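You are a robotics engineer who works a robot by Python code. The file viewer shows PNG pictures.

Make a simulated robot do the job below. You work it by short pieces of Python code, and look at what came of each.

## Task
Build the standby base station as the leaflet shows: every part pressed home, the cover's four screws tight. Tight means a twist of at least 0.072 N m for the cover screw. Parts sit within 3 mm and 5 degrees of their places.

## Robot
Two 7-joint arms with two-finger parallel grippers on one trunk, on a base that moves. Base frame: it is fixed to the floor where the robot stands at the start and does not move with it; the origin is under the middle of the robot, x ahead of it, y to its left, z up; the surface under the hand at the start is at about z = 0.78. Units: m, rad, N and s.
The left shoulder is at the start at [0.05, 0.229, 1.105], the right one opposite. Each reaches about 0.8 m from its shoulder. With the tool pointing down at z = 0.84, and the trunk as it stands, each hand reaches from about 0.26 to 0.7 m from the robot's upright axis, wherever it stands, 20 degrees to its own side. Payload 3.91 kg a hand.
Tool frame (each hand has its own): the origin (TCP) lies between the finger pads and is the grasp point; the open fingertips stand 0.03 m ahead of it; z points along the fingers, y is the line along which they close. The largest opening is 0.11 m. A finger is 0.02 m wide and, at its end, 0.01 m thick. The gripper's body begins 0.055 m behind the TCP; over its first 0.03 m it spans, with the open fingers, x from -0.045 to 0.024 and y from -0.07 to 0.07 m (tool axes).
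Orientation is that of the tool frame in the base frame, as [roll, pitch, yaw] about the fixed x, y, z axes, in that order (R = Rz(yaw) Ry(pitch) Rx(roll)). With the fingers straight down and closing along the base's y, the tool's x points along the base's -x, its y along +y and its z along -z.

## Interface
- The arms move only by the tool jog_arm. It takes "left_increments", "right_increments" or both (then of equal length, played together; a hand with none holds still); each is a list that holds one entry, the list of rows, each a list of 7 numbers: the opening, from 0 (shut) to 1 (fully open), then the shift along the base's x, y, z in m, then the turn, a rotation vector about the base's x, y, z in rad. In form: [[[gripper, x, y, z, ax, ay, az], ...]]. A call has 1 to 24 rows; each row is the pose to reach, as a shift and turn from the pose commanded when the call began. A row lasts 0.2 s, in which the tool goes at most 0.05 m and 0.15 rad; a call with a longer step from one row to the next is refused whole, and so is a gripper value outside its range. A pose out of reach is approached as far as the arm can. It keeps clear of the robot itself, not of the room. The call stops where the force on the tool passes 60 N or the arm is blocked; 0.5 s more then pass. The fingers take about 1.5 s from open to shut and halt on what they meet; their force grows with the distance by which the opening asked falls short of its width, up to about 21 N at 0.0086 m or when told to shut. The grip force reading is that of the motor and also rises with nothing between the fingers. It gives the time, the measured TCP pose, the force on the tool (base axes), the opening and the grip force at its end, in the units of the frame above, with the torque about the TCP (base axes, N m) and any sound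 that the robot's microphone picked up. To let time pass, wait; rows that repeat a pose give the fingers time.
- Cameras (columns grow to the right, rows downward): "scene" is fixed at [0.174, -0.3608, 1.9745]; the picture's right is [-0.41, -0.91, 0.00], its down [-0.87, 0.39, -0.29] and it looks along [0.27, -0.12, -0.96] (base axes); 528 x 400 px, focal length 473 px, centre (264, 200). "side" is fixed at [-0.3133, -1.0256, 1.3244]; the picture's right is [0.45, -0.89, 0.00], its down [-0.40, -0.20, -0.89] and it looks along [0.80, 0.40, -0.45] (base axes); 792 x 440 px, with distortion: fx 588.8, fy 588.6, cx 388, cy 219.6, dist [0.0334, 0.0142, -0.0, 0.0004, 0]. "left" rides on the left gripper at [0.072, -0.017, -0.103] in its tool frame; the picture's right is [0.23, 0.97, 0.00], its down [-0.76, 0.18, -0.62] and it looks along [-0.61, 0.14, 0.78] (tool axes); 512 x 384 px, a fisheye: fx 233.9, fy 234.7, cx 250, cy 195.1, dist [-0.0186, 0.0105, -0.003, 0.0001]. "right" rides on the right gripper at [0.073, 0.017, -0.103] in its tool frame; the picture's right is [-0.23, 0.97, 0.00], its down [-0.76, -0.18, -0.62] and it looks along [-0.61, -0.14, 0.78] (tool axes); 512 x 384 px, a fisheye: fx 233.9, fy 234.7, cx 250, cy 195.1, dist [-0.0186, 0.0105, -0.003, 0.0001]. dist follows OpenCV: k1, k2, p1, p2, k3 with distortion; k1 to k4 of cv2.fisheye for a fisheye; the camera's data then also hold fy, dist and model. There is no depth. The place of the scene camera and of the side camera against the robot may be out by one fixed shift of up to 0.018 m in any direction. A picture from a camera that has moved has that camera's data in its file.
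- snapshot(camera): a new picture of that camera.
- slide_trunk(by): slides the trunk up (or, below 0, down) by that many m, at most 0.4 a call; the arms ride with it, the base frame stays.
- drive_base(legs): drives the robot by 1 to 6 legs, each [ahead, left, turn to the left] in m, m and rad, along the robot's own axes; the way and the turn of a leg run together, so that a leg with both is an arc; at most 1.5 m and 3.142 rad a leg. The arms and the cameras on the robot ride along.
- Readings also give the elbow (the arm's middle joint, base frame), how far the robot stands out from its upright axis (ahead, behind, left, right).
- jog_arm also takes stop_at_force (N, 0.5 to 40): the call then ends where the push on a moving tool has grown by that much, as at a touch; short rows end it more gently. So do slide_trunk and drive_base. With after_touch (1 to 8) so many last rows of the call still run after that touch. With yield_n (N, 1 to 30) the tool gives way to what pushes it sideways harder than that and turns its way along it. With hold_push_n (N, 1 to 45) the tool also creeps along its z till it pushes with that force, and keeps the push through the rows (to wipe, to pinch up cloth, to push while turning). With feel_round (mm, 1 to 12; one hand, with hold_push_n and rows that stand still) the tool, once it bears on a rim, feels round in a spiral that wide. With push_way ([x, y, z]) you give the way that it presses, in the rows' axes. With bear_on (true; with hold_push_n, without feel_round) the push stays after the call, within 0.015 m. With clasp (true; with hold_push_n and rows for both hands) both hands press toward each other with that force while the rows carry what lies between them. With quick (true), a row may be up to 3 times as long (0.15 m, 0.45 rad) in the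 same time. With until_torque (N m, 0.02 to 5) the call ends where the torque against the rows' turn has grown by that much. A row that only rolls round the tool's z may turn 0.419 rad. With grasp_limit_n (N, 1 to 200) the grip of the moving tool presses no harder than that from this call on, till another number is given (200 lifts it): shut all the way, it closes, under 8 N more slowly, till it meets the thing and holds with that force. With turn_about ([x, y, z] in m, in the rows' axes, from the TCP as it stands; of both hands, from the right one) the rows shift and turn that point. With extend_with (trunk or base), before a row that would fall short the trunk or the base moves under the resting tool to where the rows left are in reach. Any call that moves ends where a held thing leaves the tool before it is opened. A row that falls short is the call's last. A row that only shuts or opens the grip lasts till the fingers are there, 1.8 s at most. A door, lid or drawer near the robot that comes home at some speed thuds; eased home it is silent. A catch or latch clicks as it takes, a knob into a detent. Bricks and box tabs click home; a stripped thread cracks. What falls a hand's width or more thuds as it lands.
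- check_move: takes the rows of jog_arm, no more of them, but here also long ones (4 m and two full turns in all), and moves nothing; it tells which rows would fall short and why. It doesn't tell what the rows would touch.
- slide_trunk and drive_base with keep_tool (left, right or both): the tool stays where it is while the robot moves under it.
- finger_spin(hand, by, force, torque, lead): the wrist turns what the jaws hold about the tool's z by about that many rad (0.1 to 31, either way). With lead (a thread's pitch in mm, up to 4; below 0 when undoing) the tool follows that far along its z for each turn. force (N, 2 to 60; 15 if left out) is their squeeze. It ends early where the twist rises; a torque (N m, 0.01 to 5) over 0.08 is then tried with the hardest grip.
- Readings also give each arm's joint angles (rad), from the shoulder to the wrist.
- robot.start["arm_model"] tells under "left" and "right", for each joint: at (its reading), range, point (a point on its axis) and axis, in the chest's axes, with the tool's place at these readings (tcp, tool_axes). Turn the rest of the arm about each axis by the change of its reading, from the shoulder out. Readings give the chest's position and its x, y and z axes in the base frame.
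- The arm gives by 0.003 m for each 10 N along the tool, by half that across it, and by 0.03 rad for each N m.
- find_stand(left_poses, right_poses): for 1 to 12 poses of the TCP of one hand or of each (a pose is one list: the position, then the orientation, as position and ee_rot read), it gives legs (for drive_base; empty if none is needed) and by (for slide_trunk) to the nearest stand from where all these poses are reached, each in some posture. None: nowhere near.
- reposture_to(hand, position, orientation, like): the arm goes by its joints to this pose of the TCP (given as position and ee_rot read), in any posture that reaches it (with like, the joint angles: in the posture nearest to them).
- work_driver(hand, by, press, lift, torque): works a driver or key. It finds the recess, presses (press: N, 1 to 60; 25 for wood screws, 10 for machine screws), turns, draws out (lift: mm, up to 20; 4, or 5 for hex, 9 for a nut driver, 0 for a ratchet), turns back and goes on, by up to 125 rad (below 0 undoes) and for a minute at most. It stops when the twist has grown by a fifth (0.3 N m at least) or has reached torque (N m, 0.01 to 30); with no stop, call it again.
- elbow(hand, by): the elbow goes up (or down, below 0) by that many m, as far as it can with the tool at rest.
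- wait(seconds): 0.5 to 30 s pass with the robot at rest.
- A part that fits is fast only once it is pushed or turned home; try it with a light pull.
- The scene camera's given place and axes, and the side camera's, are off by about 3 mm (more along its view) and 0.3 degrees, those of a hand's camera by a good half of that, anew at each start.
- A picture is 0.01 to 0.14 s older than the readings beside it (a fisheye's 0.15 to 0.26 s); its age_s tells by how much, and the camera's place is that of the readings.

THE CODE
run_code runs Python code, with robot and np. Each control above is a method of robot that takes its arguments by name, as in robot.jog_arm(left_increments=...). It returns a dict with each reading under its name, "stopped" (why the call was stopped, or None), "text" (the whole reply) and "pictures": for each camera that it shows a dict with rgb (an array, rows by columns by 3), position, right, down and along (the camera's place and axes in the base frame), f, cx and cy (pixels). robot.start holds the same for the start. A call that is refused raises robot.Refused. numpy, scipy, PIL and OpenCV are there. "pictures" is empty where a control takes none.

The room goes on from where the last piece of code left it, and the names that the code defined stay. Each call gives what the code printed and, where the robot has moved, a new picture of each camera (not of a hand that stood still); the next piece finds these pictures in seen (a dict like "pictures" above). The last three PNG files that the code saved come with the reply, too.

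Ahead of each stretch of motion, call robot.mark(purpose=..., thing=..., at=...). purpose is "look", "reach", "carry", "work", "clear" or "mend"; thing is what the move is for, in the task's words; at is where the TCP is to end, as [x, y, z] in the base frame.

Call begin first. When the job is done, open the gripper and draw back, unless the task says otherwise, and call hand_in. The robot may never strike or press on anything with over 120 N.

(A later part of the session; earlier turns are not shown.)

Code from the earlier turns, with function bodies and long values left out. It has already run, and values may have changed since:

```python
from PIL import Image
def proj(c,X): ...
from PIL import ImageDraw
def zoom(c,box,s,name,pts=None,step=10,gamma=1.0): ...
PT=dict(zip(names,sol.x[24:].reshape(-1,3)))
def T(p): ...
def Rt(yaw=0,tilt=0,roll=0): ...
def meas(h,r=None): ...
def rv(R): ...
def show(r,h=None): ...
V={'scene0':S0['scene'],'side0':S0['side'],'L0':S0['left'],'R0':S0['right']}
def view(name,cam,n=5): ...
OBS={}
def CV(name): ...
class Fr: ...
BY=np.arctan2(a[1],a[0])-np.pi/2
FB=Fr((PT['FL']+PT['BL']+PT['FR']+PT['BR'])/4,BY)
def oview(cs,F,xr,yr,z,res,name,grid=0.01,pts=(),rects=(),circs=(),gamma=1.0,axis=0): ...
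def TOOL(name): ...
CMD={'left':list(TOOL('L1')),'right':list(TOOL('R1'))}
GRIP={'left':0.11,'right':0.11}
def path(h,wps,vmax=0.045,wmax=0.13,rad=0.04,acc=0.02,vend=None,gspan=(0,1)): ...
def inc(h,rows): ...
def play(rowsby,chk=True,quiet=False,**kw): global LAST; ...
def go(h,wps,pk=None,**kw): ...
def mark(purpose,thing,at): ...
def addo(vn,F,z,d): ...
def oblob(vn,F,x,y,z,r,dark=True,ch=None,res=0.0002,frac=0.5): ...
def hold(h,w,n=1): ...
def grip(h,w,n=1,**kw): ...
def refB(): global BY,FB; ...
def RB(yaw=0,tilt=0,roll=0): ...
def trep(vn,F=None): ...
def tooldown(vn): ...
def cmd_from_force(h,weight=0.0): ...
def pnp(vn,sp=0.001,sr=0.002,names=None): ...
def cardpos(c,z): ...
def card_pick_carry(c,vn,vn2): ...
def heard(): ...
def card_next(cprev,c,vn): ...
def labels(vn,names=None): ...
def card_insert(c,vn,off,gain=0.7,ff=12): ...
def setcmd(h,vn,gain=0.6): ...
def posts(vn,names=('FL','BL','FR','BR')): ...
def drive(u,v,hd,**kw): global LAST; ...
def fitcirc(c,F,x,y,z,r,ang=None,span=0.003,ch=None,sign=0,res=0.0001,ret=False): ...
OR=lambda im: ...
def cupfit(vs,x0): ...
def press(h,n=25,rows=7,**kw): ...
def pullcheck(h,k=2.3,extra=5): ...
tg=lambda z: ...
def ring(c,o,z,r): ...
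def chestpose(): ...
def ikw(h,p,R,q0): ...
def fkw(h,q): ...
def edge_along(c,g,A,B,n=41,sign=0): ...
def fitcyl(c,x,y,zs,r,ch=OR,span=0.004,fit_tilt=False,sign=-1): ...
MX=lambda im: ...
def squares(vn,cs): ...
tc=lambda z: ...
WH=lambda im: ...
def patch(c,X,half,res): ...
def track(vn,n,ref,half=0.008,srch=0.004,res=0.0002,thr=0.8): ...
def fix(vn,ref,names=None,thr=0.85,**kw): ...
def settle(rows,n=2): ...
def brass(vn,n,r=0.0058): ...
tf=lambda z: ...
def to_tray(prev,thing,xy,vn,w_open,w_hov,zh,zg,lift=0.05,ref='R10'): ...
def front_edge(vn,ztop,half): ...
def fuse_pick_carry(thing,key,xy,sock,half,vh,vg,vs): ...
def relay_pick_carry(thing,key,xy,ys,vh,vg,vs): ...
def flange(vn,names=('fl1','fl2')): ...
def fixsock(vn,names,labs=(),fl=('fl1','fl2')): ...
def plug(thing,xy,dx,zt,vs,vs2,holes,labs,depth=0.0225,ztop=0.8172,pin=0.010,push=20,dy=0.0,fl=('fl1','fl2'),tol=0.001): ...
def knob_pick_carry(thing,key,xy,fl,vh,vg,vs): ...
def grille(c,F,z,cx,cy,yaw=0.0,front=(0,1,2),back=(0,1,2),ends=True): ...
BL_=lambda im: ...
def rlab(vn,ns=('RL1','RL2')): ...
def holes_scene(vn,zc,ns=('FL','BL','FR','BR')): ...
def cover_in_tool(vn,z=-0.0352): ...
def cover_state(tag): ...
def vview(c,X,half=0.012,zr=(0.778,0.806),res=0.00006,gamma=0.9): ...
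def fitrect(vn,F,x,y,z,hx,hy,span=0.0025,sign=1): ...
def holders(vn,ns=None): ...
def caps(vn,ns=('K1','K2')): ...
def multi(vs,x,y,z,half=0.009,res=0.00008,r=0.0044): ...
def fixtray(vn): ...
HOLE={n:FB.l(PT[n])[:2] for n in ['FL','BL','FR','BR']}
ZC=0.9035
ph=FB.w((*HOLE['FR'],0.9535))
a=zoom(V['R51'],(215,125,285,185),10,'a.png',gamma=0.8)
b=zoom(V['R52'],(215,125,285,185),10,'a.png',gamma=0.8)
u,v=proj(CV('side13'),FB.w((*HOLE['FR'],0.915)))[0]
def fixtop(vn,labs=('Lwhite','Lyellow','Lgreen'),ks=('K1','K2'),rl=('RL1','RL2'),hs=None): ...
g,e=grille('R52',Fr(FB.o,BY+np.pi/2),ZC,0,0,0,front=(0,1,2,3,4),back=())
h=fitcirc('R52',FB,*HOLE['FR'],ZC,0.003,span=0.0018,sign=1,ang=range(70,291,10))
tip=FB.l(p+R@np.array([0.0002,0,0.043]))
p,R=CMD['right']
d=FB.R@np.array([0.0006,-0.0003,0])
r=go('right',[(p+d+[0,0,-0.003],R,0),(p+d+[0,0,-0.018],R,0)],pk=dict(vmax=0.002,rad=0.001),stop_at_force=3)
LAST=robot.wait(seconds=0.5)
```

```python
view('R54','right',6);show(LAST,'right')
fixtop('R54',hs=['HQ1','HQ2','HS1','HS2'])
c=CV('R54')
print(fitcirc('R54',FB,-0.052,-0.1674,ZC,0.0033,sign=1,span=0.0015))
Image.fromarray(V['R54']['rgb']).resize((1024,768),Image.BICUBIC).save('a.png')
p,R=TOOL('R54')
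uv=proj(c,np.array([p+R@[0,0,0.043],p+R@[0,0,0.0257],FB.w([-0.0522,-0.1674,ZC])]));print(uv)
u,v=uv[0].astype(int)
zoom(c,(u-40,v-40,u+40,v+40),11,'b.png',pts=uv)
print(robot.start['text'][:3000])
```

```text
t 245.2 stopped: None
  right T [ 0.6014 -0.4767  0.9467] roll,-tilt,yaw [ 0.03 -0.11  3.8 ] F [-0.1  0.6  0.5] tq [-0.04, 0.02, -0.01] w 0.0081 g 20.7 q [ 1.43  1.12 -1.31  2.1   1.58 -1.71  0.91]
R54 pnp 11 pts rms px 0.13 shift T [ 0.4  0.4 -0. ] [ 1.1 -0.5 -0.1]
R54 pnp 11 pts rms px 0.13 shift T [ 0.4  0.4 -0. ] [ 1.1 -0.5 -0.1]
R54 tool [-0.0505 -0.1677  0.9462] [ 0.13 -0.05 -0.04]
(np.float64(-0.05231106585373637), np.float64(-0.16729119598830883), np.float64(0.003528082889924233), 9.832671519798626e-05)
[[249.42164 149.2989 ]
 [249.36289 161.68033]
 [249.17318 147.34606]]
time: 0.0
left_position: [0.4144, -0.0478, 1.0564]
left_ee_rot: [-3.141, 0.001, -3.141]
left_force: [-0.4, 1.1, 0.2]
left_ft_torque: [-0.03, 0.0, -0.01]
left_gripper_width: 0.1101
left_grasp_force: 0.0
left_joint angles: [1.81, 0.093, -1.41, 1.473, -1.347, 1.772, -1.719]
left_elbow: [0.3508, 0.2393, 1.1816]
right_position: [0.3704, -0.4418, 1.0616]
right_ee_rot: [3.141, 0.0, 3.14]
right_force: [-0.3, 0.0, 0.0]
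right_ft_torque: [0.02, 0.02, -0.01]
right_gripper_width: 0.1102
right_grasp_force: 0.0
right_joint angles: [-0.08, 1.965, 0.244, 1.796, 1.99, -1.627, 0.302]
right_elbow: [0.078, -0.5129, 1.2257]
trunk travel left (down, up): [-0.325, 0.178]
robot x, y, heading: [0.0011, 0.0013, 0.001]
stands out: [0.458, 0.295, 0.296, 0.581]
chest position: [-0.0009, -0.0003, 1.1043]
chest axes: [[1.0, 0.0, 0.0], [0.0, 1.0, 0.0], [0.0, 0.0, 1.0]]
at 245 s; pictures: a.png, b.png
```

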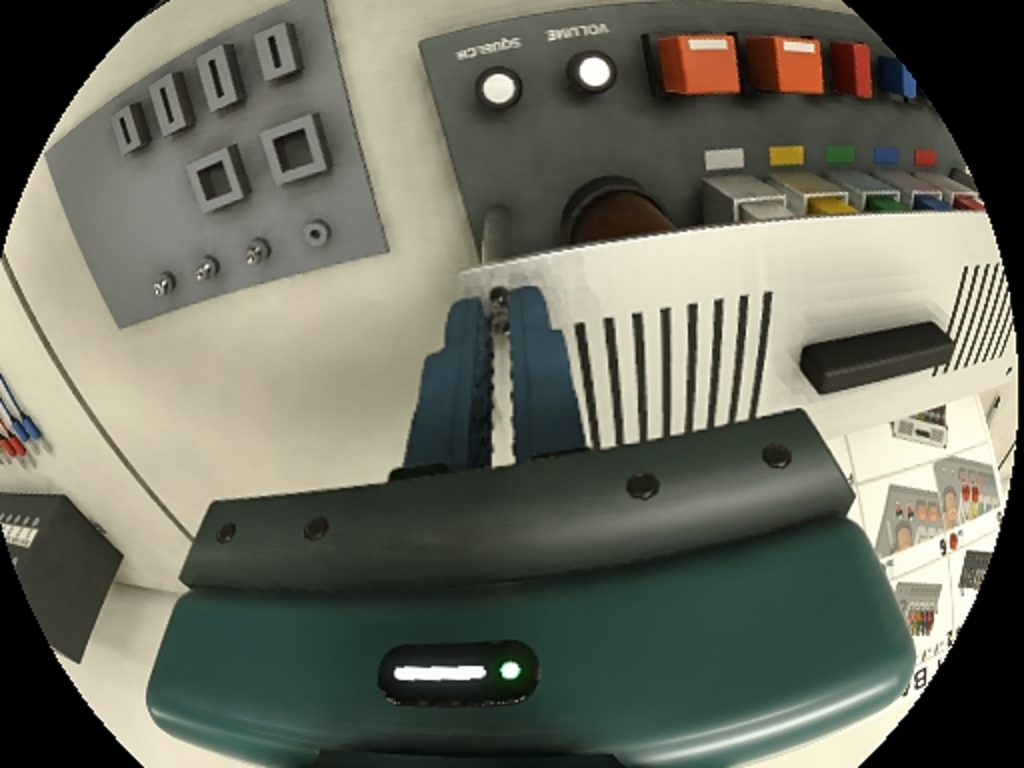

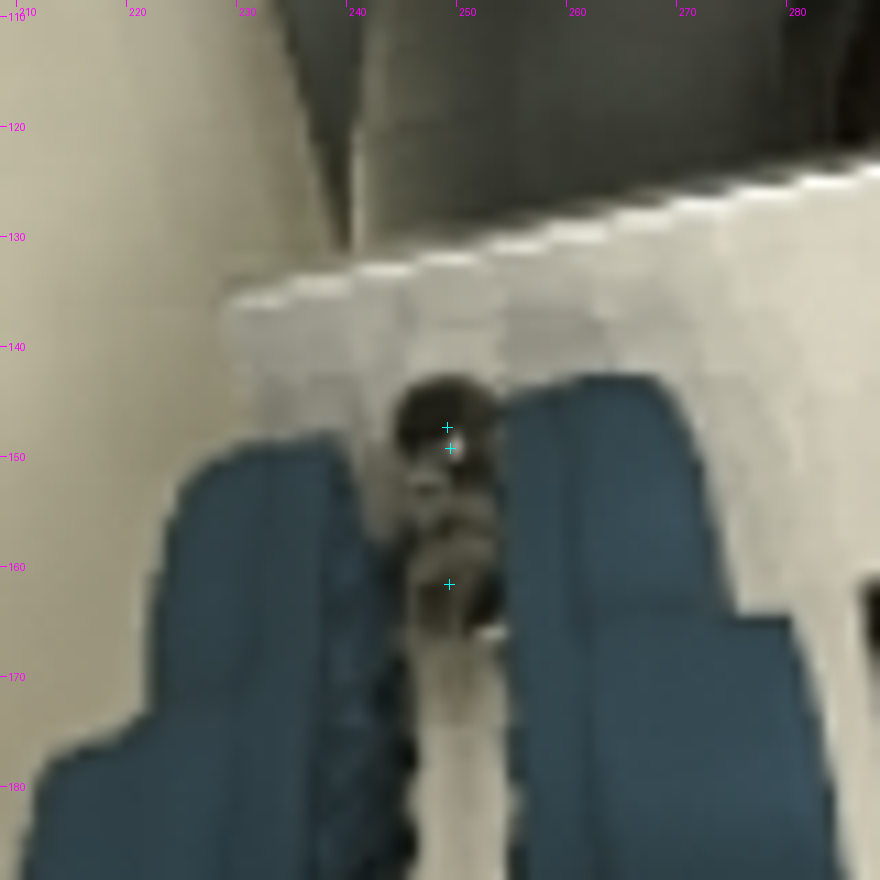

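```python
print([(k,v['cam']) for k,v in V.items()])
s=view('S_x','side',6);Image.fromarray(s['rgb']).resize((1584,880),Image.BICUBIC).save('a.png')
s=view('C_x','scene',6);Image.fromarray(s['rgb']).resize((1320,1000),Image.BICUBIC).save('b.png')
import os;print(os.listdir('.'))
```

```text
[('scene0', 'scene'), ('side0', 'side'), ('L0', 'left'), ('R0', 'right'), ('L1', 'left'), ('R1', 'right'), ('scene1', 'scene'), ('side1', 'side'), ('L2', 'left'), ('L3', 'left'), ('L4', 'left'), ('R4', 'right'), ('side4', 'side'), ('L5', 'left'), ('L6', 'left'), ('L7', 'left'), ('L8', 'left'), ('L9', 'left'), ('L10', 'left'), ('L11', 'left'), ('L12', 'left'), ('L13', 'left'), ('L14', 'left'), ('side5', 'side'), ('L15', 'left'), ('scene2', 'scene'), ('R2', 'right'), ('side6', 'side'), ('L16', 'left'), ('L17', 'left'), ('L18', 'left'), ('side7', 'side'), ('L19', 'left'), ('side8', 'side'), ('R3', 'right'), ('R5', 'right'), ('R6', 'right'), ('L20', 'left'), ('scene3', 'scene'), ('R7', 'right'), ('R8', 'right'), ('R9', 'right'), ('R10', 'right'), ('R11', 'right'), ('R12', 'right'), ('R13', 'right'), ('L21', 'left'), ('R14', 'right'), ('R15', 'right'), ('R16', 'right'), ('R17', 'right'), ('R18', 'right'), ('R19', 'right'), ('R20', 'right'), ('R21', 'right'), ('R22', 'right'), ('R23', 'right'), ('R24', 'right'), ('R25', 'right'), ('R26', 'right'), ('R27', 'right'), ('R28', 'right'), ('side9', 'side'), ('L22', 'left'), ('R29', 'right'), ('R30', 'right'), ('R31', 'right'), ('R32', 'right'), ('R33', 'right'), ('side10', 'side'), ('R34', 'right'), ('R35', 'right'), ('R36', 'right'), ('R37', 'right'), ('R38', 'right'), ('R39', 'right'), ('R40', 'right'), ('R41', 'right'), ('scene4', 'scene'), ('R42', 'right'), ('R43', 'right'), ('R44', 'right'), ('L23', 'left'), ('side11', 'side'), ('scene5', 'scene'),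 ('R45', 'right'), ('scene45', 'scene'), ('L45', 'left'), ('R46', 'right'), ('scene46', 'scene'), ('L46', 'left'), ('R47', 'right'), ('scene47', 'scene'), ('L47', 'left'), ('R48', 'right'), ('scene48', 'scene'), ('L48', 'left'), ('side12', 'side'), ('R49', 'right'), ('scene49', 'scene'), ('R50', 'right'), ('R51', 'right'), ('R52', 'right'), ('side13', 'side'), ('R53', 'right'), ('R54', 'right')]
['now.json', '.link', '.new', 'a.png', '.mark', 'c.png', '.shown', 'printed.txt', 'pics', 'b.png']
at 245 s; pictures: a.png, b.png
```

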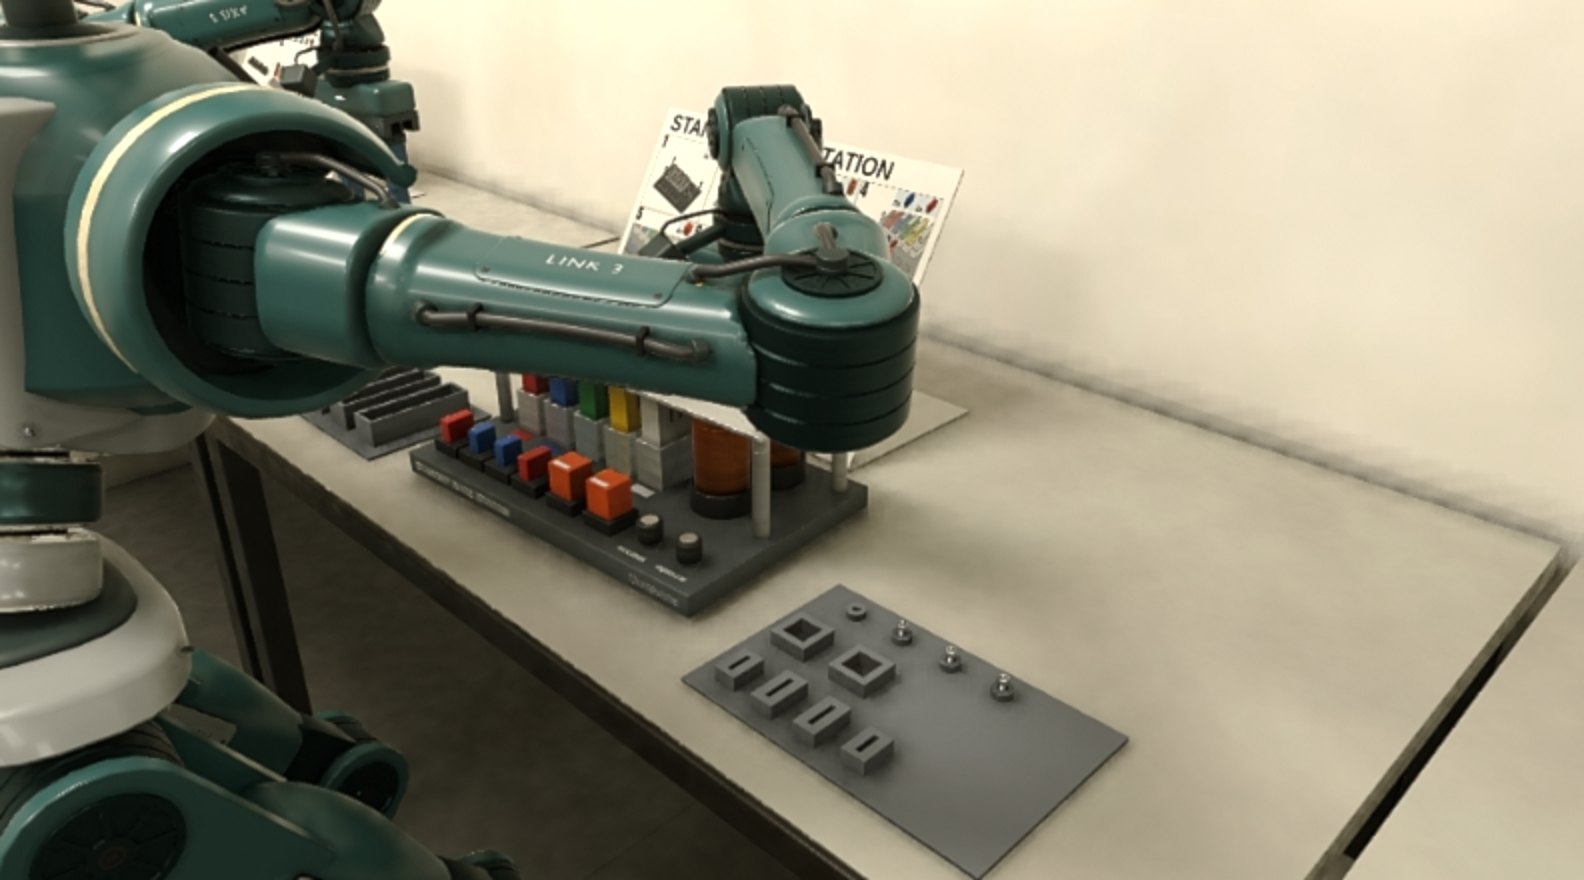

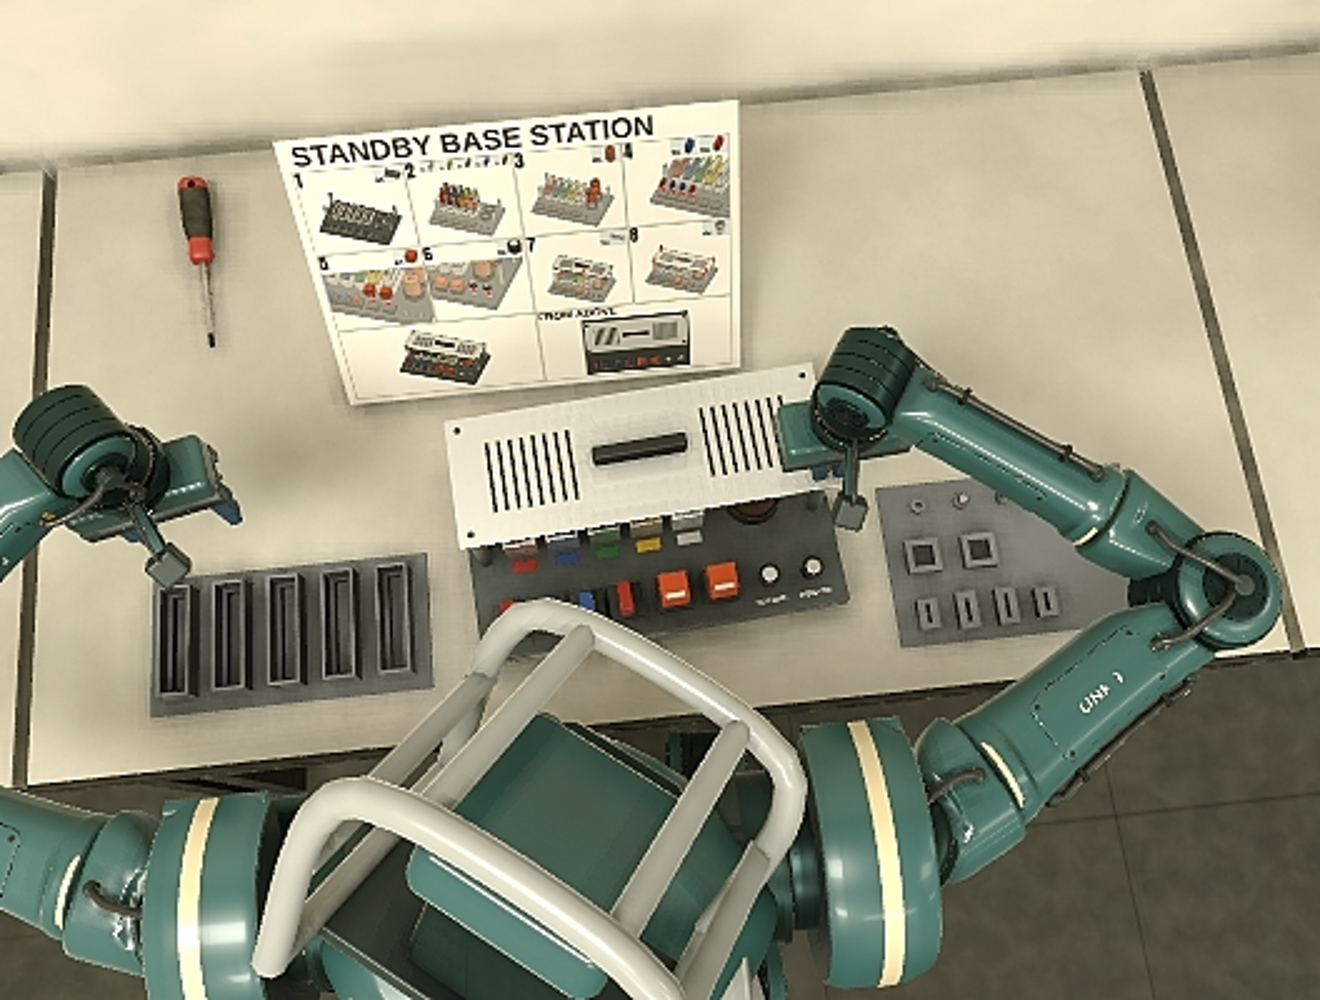

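```python
p,R=TOOL('R54')
tg=FB.w([-0.0519,-0.1674,0.9470]);d=tg-p;print(np.round(d*1000,2))
mark('carry','cover screw',FB.w([-0.0519,-0.1674,0.940]))
p0,R0=CMD['right']
rows=[(p0+d*np.array([0.5,0.5,1]),R0,0.0),(p0+d,R0,0.0)]
play({'right':settle(rows,2)},chk=False)
view('R55','right',6);fixtop('R55',hs=['HQ1','HQ2','HS1','HS2'])
c=CV('R55');print(fitcirc('R55',FB,-0.052,-0.1674,ZC,0.0033,sign=1,span=0.0015))
p,R=TOOL('R55')
uv=proj(c,np.array([p+R@[0,0,0.043],p+R@[0,0,0.0257],FB.w([-0.0522,-0.1674,ZC])]));u,v=uv[0].astype(int)
zoom(c,(u-30,v-30,u+30,v+30),14,'b.png',pts=uv)
```

```text
[-1.24  0.64  0.78]
  read-cmd right [-0.9  0.1 -1.2] [0. 0. 0.]
t 246.1 stopped: None
  right T [ 0.6009 -0.476   0.9462] roll,-tilt,yaw [ 0.03 -0.11  3.8 ] F [ 0.5 -0.2  0.6] tq [-0.03, -0.02, -0.01] w 0.0081 g 21.3 q [ 1.43  1.12 -1.31  2.11  1.59 -1.71  0.91]
   | right joints allow a turn about the tool's z of: [2.094, -3.84]
R55 pnp 11 pts rms px 0.13 shift T [-0.5 -0.5 -0.2] [ 1.1 -0.3 -1.3]
R55 pnp 11 pts rms px 0.13 shift T [-0.5 -0.5 -0.1] [ 1.  -0.3 -1.4]
R55 tool [-0.0527 -0.1676  0.9467] [ 0.11 -0.1  -0.09]
(np.float64(-0.05246431524501165), np.float64(-0.16762340569476578), np.float64(0.0031784343230547977), 0.0002002188824635606)
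at 246 s; pictures: scene, side, b.png
```

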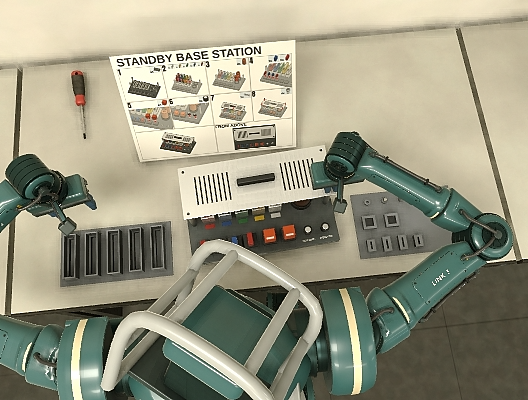

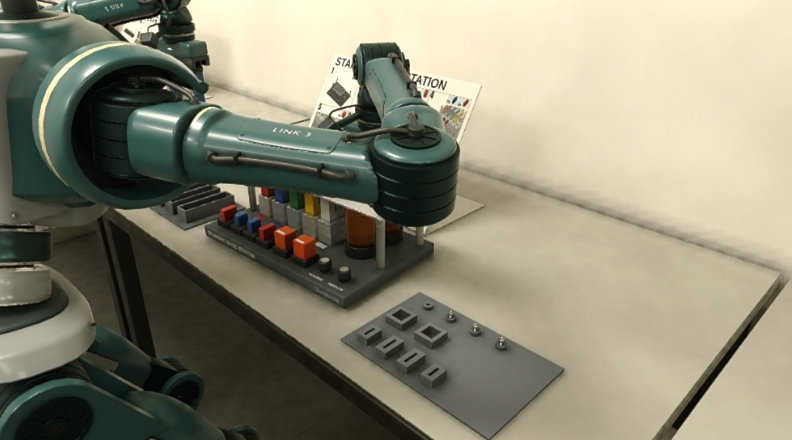

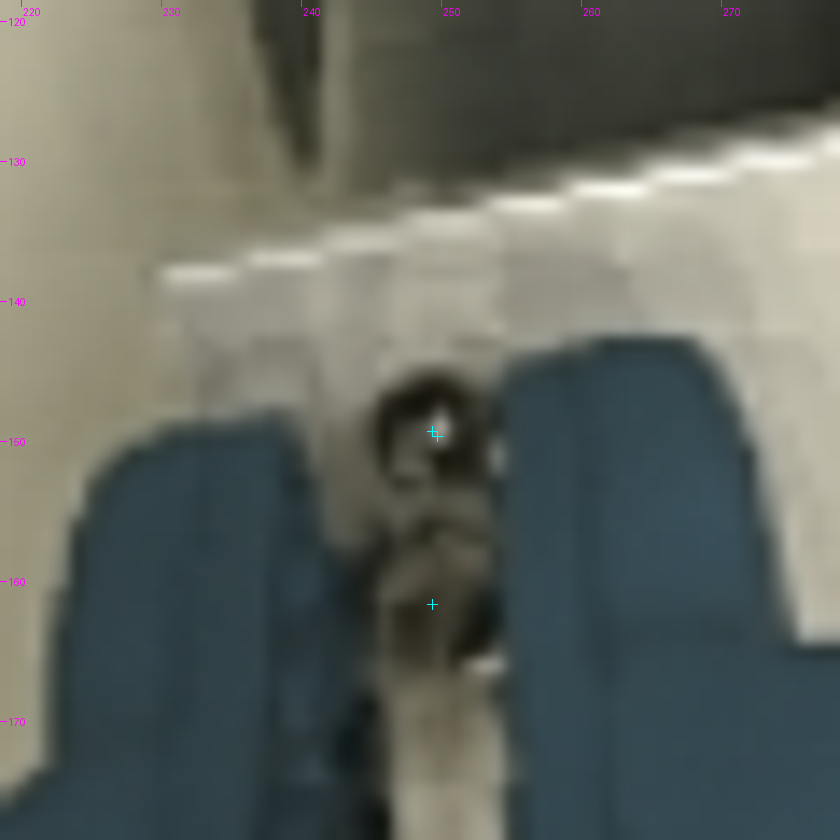

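```python
p0,R0=CMD['right']
rows=[(p0+FB.R@np.array([0.0003*min(1,i/2),0.0001,-0.001*i]),R0,0.0) for i in range(1,11)]
play({'right':rows},chk=False,stop_at_force=3)
LAST=robot.wait(seconds=0.5);show(LAST,'right')
view('R56','right',6);fixtop('R56',hs=['HQ1','HQ2','HS1','HS2'])
c=CV('R56')
p,R=TOOL('R56')
uv=proj(c,np.array([p+R@[0,0,0.043],p+R@[0,0,0.0257],FB.w([-0.0522,-0.1674,ZC])]));u,v=uv[0].astype(int)
zoom(c,(u-30,v-30,u+30,v+30),14,'b.png',pts=uv)
```

```text
read-cmd right [-1.9 -1.9  1.9] [-0.1  2.   0. ]
t 248.3 stopped: None
  right T [ 0.6003 -0.4779  0.9393] roll,-tilt,yaw [0.03 0.   3.8 ] F [-0.4 -0.6  1.5] tq [-0.01, 0.03, -0.02] w 0.0081 g 20.9 q [ 1.41  1.12 -1.32  2.11  1.57 -1.7   0.91]
   | right joints allow a turn about the tool's z of: [2.094, -3.84]
t 248.8 stopped: None
  right T [ 0.6003 -0.4779  0.9394] roll,-tilt,yaw [0.03 0.   3.8 ] F [ 0.1 -1.9 -1. ] tq [-0.02, 0.01, -0.01] w 0.0081 g 20.5 q [ 1.41  1.12 -1.32  2.11  1.57 -1.7   0.91]
R56 pnp 11 pts rms px 0.13 shift T [-0.   0.6 -0.9] [ 0.8 -0.6 -0.3]
R56 pnp 11 pts rms px 0.13 shift T [-0.   0.6 -0.9] [ 0.7 -0.7 -0.3]
R56 tool [-0.0519 -0.1678  0.9384] [ 0.08 -0.03 -0.07]
at 249 s; pictures: scene, right, side, b.png
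```

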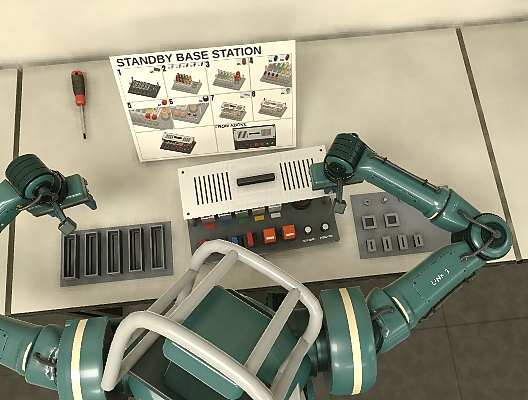

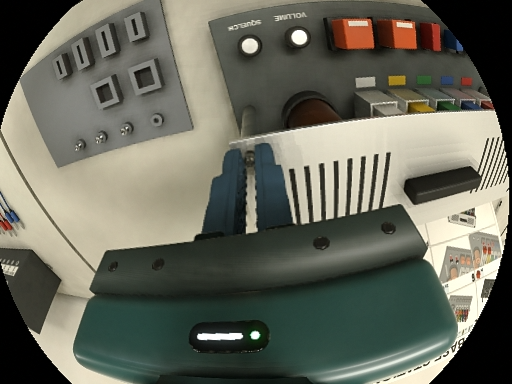

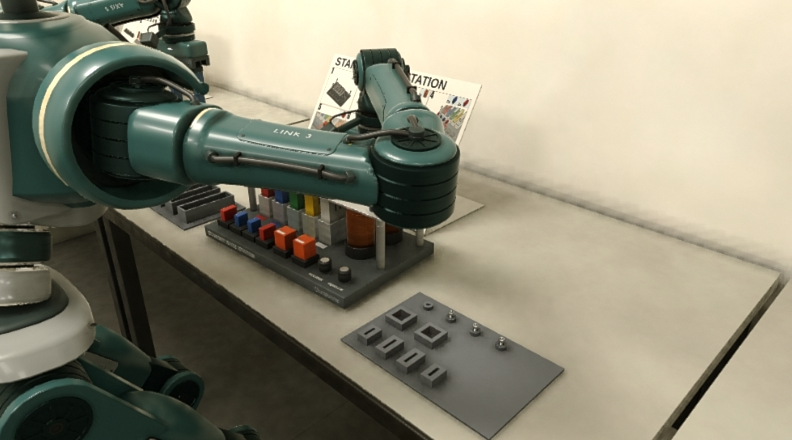

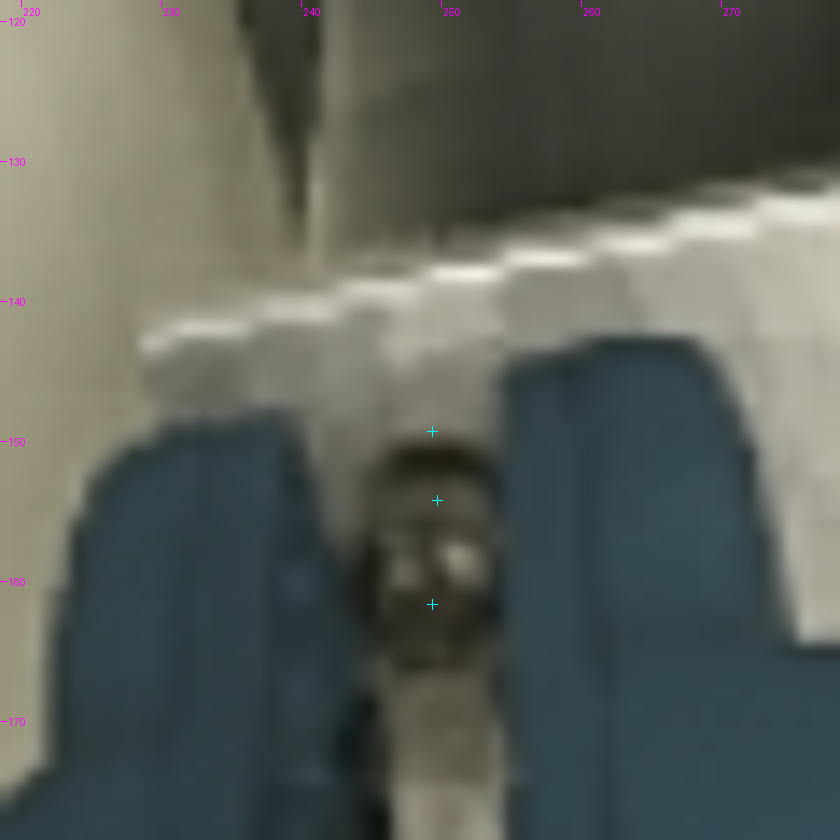

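```python
p0,R0=CMD['right']
rows=[(p0+FB.R@np.array([0.0,0.0002*min(1,i/2),-0.0008*i]),R0,0.0) for i in range(1,7)]
play({'right':rows+[rows[-1]]},chk=False,stop_at_force=3)
view('R57','right',6);fixtop('R57',hs=['HQ1','HQ2','HS1','HS2'])
c=CV('R57')
p,R=TOOL('R57')
uv=proj(c,np.array([p+R@[0,0,0.043],p+R@[0,0,0.0257],FB.w([-0.0522,-0.1674,ZC])]));u,v=uv[0].astype(int)
zoom(c,(u-30,v-30,u+30,v+30),14,'b.png',pts=uv)
```

```text
t 250.0 stopped: stopped in row 3 (right hand): the force on the tool changed by as much as was asked; the commanded pose now lies on the row's line, as far along as the tool got
  right T [ 0.6011 -0.4773  0.9372] roll,-tilt,yaw [ 0.03 -0.11  3.8 ] F [ 0.1 -1.7  0.1] tq [-0.05, 0.02, 0.03] w 0.0081 g 21.2 q [ 1.41  1.12 -1.32  2.11  1.57 -1.7   0.91]
   | right joints allow a turn about the tool's z of: [2.094, -3.84]
   | stopped in row 3 (right hand): the force on the tool changed by as much as was asked; the commanded pose now lies on the row's line, as far along as the tool got
R57 pnp 11 pts rms px 0.13 shift T [-0.1 -0.3 -0.7] [ 0.5  0.  -0.7]
R57 pnp 11 pts rms px 0.13 shift T [-0.1 -0.3 -0.6] [ 0.5  0.  -0.7]
R57 tool [-0.0521 -0.168   0.9375] [ 0.06 -0.07 -0.05]
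at 250 s; pictures: scene, side, b.png
```

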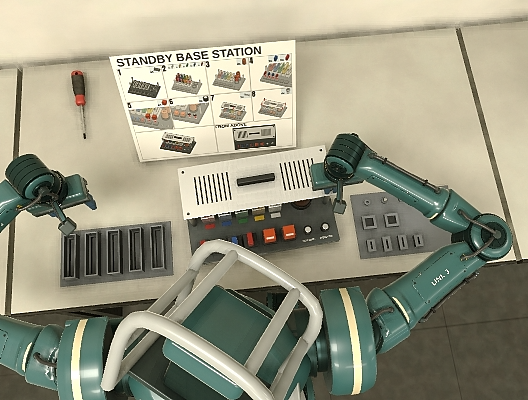

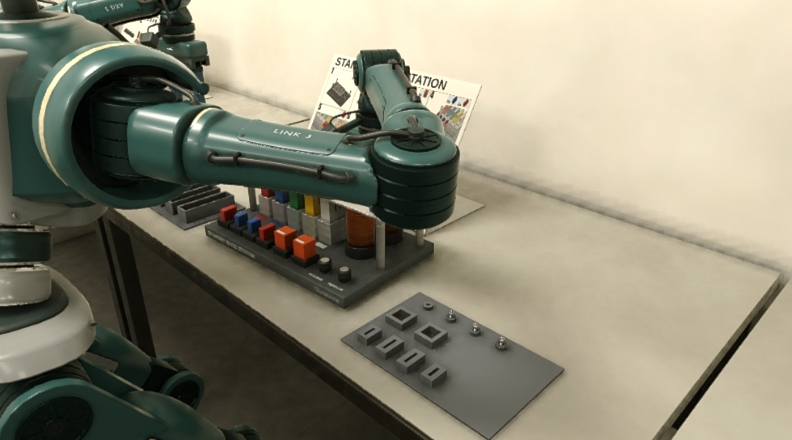

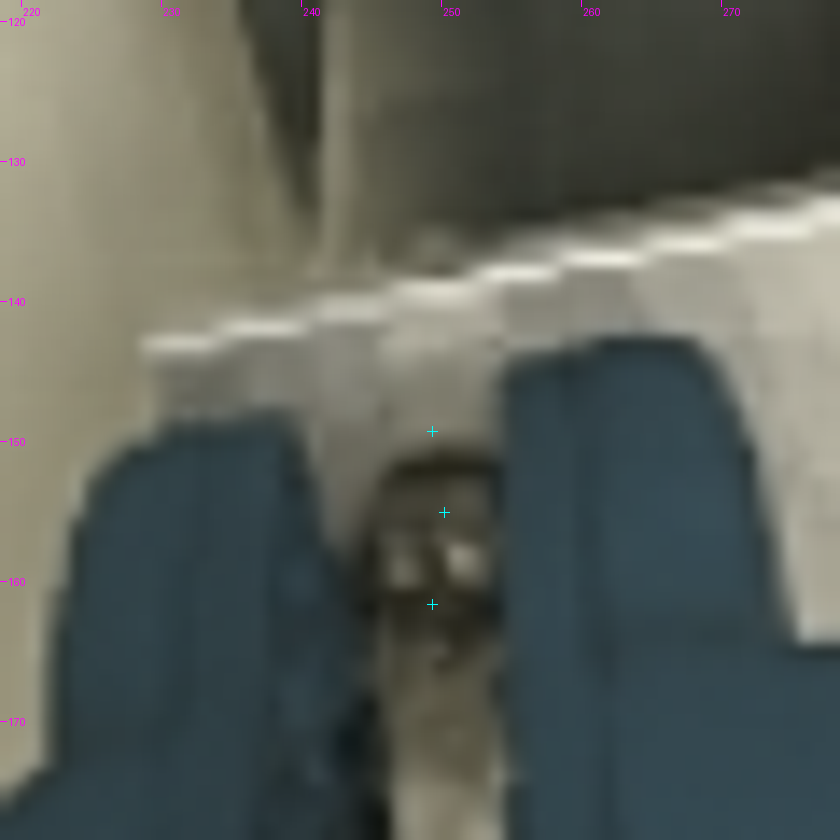

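```python
mark('work','cover screw',FB.w([-0.0518,-0.1674,0.9335]))
LAST=robot.finger_spin(hand='right',by=12.6,lead=0.7)
show(LAST,'right');print(LAST['text'][-900:])
CMD['right']=list(meas('right'));GRIP['right']=LAST['right_gripper_width']
view('R58','right',6)
Image.fromarray(V['R58']['rgb']).resize((1024,768),Image.BICUBIC).save('a.png')
zoom(V['R58'],(219,119,279,179),14,'b.png')
```

```text
t 292.4 stopped: None
  right T [ 0.6017 -0.4779  0.9357] roll,-tilt,yaw [ 0.21 -0.11  1.39] F [-0.3  0.7  0.8] tq [0.0, -0.02, 0.01] w 0.0153 g 0.2 q [ 0.98  1.   -0.8   2.11  1.43 -1.94  0.93]
   | fingers rolled: 12.601
   | strokes: 6
.003, 3.033]
left_force: [-1.0, -0.4, -0.1]
left_mean force: [0.01, -0.08, 0.13]
left_ft_torque: [0.01, 0.01, 0.02]
left_gripper_width: 0.0599
left_grasp_force: 0.0
left_joint angles: [1.607, 1.23, -1.326, 2.096, -1.421, 1.805, -2.044]
left_elbow: [0.4666, 0.1685, 1.1185]
right_position: [0.4234, -0.6412, 0.9357]
right_ee_rot: [3.138, 0.002, 2.85]
right_force: [-0.1, 0.8, 0.8]
right_mean force: [-0.08, 0.14, 0.05]
right_ft_torque: [0.0, -0.02, 0.01]
right_gripper_width: 0.0153
right_grasp_force: 0.2
right_joint angles: [0.981, 1.002, -0.803, 2.11, 1.428, -1.936, 0.929]
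right_elbow: [0.1857, -0.7914, 1.0214]
trunk travel left (down, up): [-0.329, 0.174]
robot x, y, heading: [0.1423, -0.2652, -0.323]
stands out: [0.431, 0.295, 0.58, 0.555]
chest position: [0.1421, -0.2692, 1.1086]
chest axes: [[0.9481, -0.3179, 0.0], [0.3179, 0.9481, 0.0], [0.0, 0.0, 1.0]]
fingers rolled: 12.601
strokes: 6
at 292 s; pictures: scene, right, side, a.png, b.png
```

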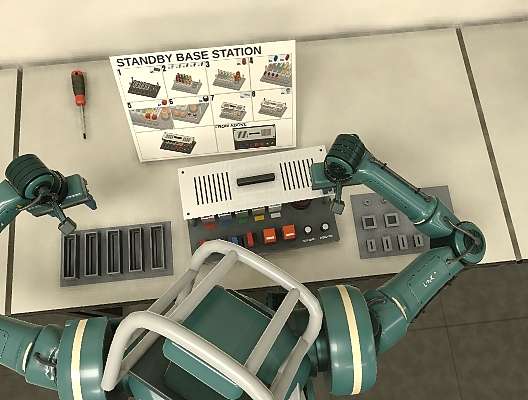

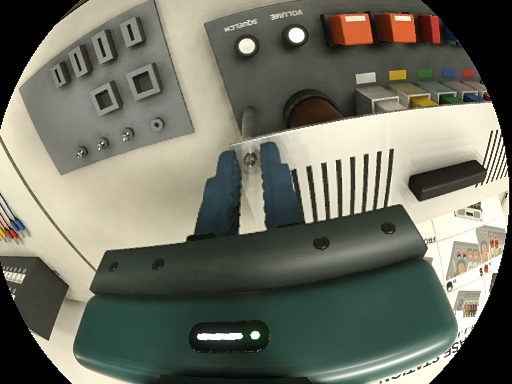

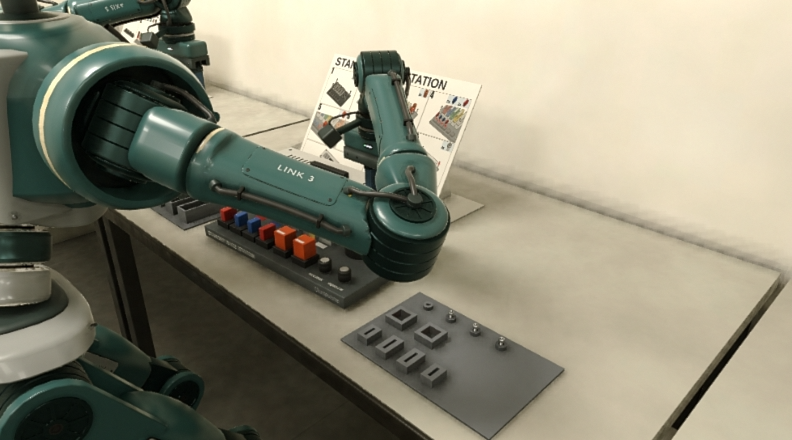

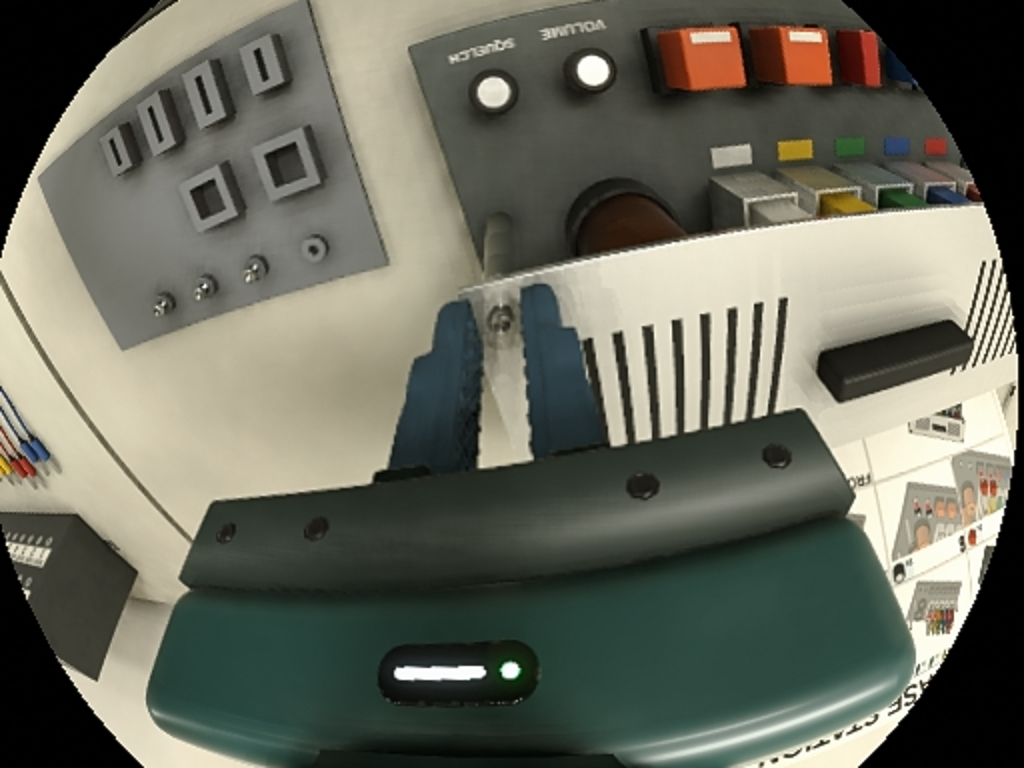

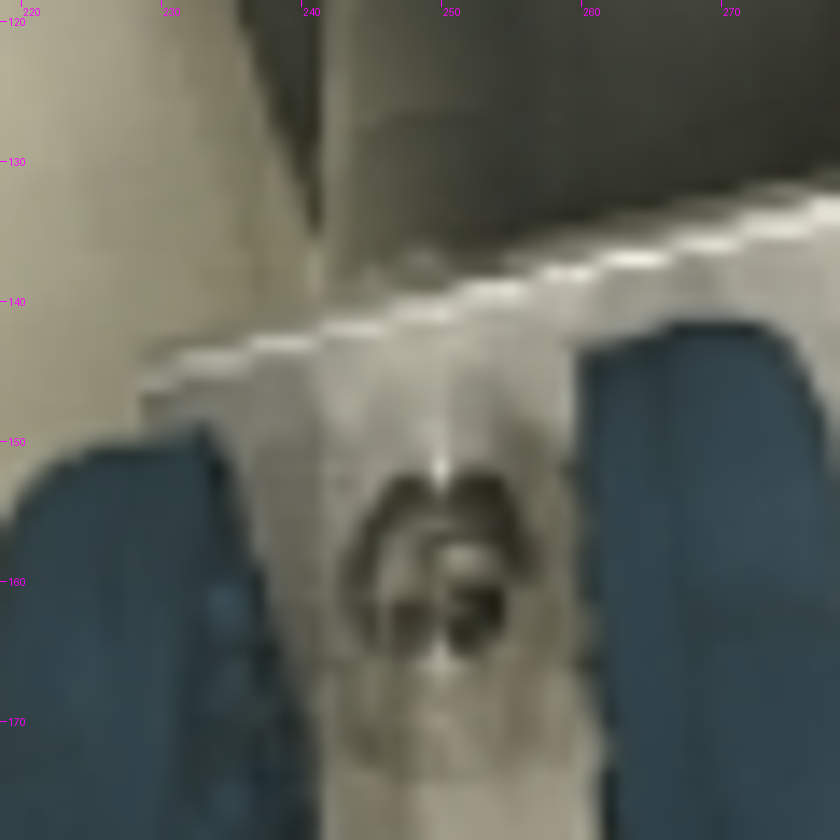

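```python
fixtop('R58',hs=['HQ1','HQ2','HS1','HS2'])
view('R58','right',16);fixtop('R58',hs=['HQ1','HQ2','HS1','HS2'])
c=CV('R58')
def headdraw(vn,xy,ztop,name,s=20,hh=0.0031,r=0.004,half=20):
    c=CV(vn);a=np.linspace(0,2*np.pi,48)
    uv0=proj(c,np.array([FB.w([xy[0],xy[1],ztop-0.001])]))[0];u,v=uv0.astype(int)
    box=(u-half,v-half,u+half,v+half)
    im=zoom(c,box,s,name,step=5);d=ImageDraw.Draw(im)
    for z,col in((ztop,(0,255,255)),(ztop-hh,(255,255,0)),(ZC,(255,0,0))):
        uv=proj(c,np.array([FB.w([xy[0]+r*np.cos(t),xy[1]+r*np.sin(t),z]) for t in a]))
        for q in uv:
            x=(q[0]-box[0]+.5)*s;y=(q[1]-box[1]+.5)*s;d.ellipse([x-1.5,y-1.5,x+1.5,y+1.5],fill=col)
    im.save(name)
headdraw('R58',HOLE['FR'],0.9102,'a.png')
s=view('side14','side',12)
uv=proj(CV('side14'),np.array([FB.w([*HOLE['FR'],0.91])]));print(uv)
print(LAST['text'][:300])
```

```text
R58 pnp 11 pts rms px 0.14 shift T [-0.6  0.1 -0.4] [ 0.  -0.4 -0.8]
R58 pnp 11 pts rms px 0.14 shift T [-0.6  0.1 -0.4] [-0.  -0.4 -0.8]
R58 tool [-0.0522 -0.1683  0.9357] [ 0.18 -0.08 -2.47]
R58 pnp 11 pts rms px 0.14 shift T [-0.6  0.1 -0.4] [ 0.  -0.5 -0.8]
R58 pnp 11 pts rms px 0.14 shift T [-0.6  0.1 -0.4] [ 0.  -0.5 -0.8]
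R58 tool [-0.0522 -0.1683  0.9357] [ 0.19 -0.08 -2.47]
[[379.55739 210.42471]]
time: 292.4
left_position: [0.5904, -0.1008, 1.0004]
left_ee_rot: [3.14, 0.003, 3.033]
left_force: [-1.0, -0.4, -0.1]
left_mean force: [0.01, -0.08, 0.13]
left_ft_torque: [0.01, 0.01, 0.02]
left_gripper_width: 0.0599
left_grasp_force: 0.0
left_joint angles: [1.607, 1.23, -1.326, 2.096, -1.421, 1.805
at 292 s; pictures: a.png
```

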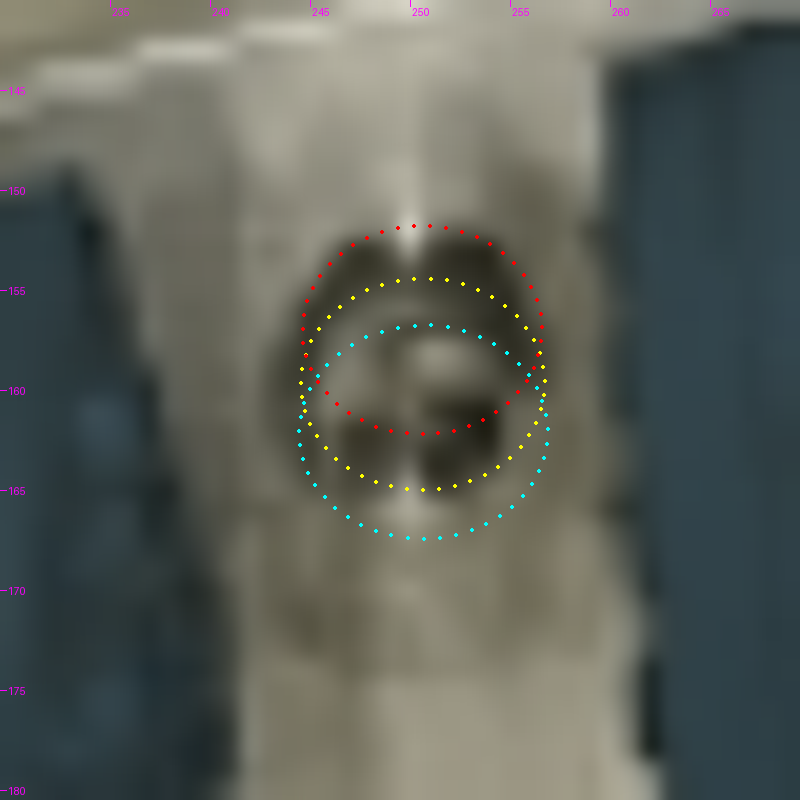

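```python
for k in ['R50','R51','R52','R53']:
    p,R=TOOL(k);print(k,np.round(T(p),4),V[k]['read']['right_gripper_width'])
ims=[np.array(zoom(V[k],(232,140,268,176),11,'c.png',step=5)) for k in ['R51','R52','R56','R57','R58','R50']]
Image.fromarray(np.concatenate([np.concatenate(ims[:3],1),np.concatenate(ims[3:],1)],0)).save('a.png')
zoom(V['side14'],(350,180,410,240),12,'b.png')
```

```text
R50 [ 0.594  -0.5876  0.8262] 0.0158
R51 [ 0.5943 -0.5874  0.827 ] 0.0082
R52 [ 0.6009 -0.4768  0.953 ] 0.0081
R53 [ 0.6028 -0.4773  0.9462] 0.0081
at 292 s; pictures: c.png, a.png, b.png
```

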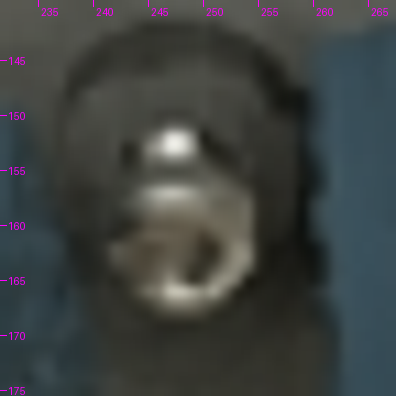

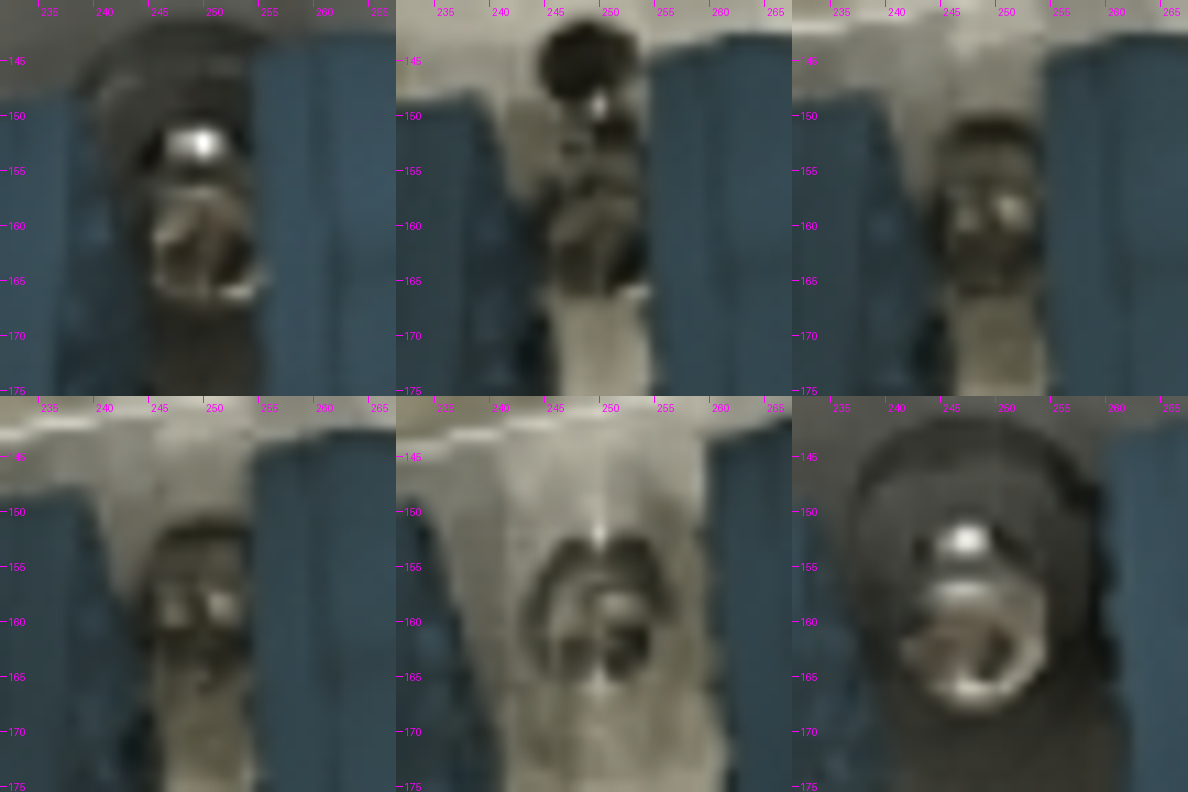

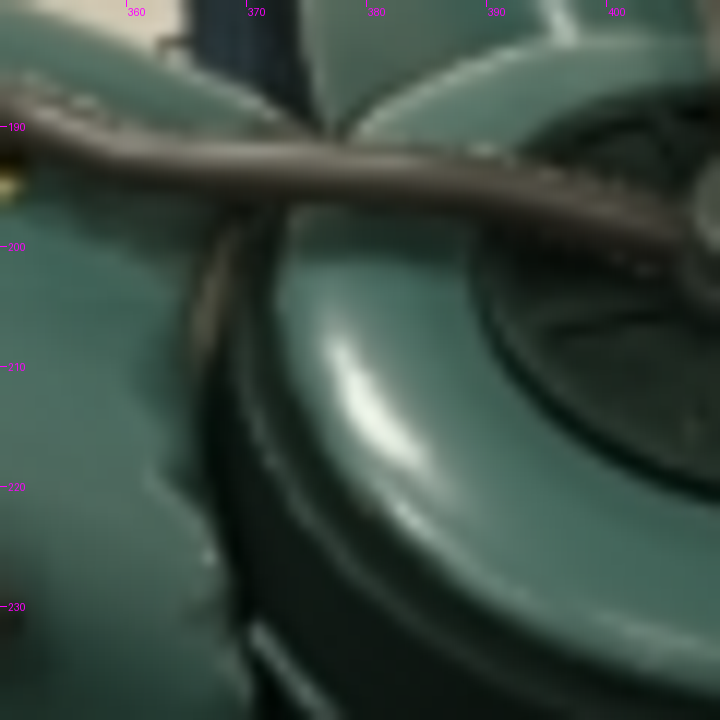

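```python
LAST=robot.finger_spin(hand='right',by=31,lead=0.38,torque=0.1)
show(LAST,'right')
CMD['right']=list(meas('right'));GRIP['right']=LAST['right_gripper_width']
view('R59','right',12);fixtop('R59',hs=['HQ1','HQ2','HS1','HS2'])
headdraw('R59',HOLE['FR'],0.9066,'a.png')
```

```text
t 351.7 stopped: it turns too hard, or the strokes slip, at about 0.08 N m
  right T [ 0.599  -0.4767  0.9331] roll,-tilt,yaw [ 0.21 -0.46 29.48] F [-0.4  0.2  0. ] tq [-0.02, 0.0, 0.0] w 0.0158 g 0.0 q [ 0.94  0.99 -0.76  2.11  1.41 -1.95  0.44]
   | fingers rolled: 14.992
   | strokes: 8
   | stopped: it turns too hard, or the strokes slip, at about 0.08 N m
R59 pnp 9 pts rms px 0.13 shift T [ 1.1 -0.4  0.1] [-0.  -0.2 -2.1]
R59 pnp 9 pts rms px 0.13 shift T [ 1.1 -0.4  0.1] [-0.1 -0.2 -2.1]
R59 tool [-0.0519 -0.1683  0.9344] [ 0.21 -0.45 25.41]
at 352 s; pictures: scene, right, side, a.png
```

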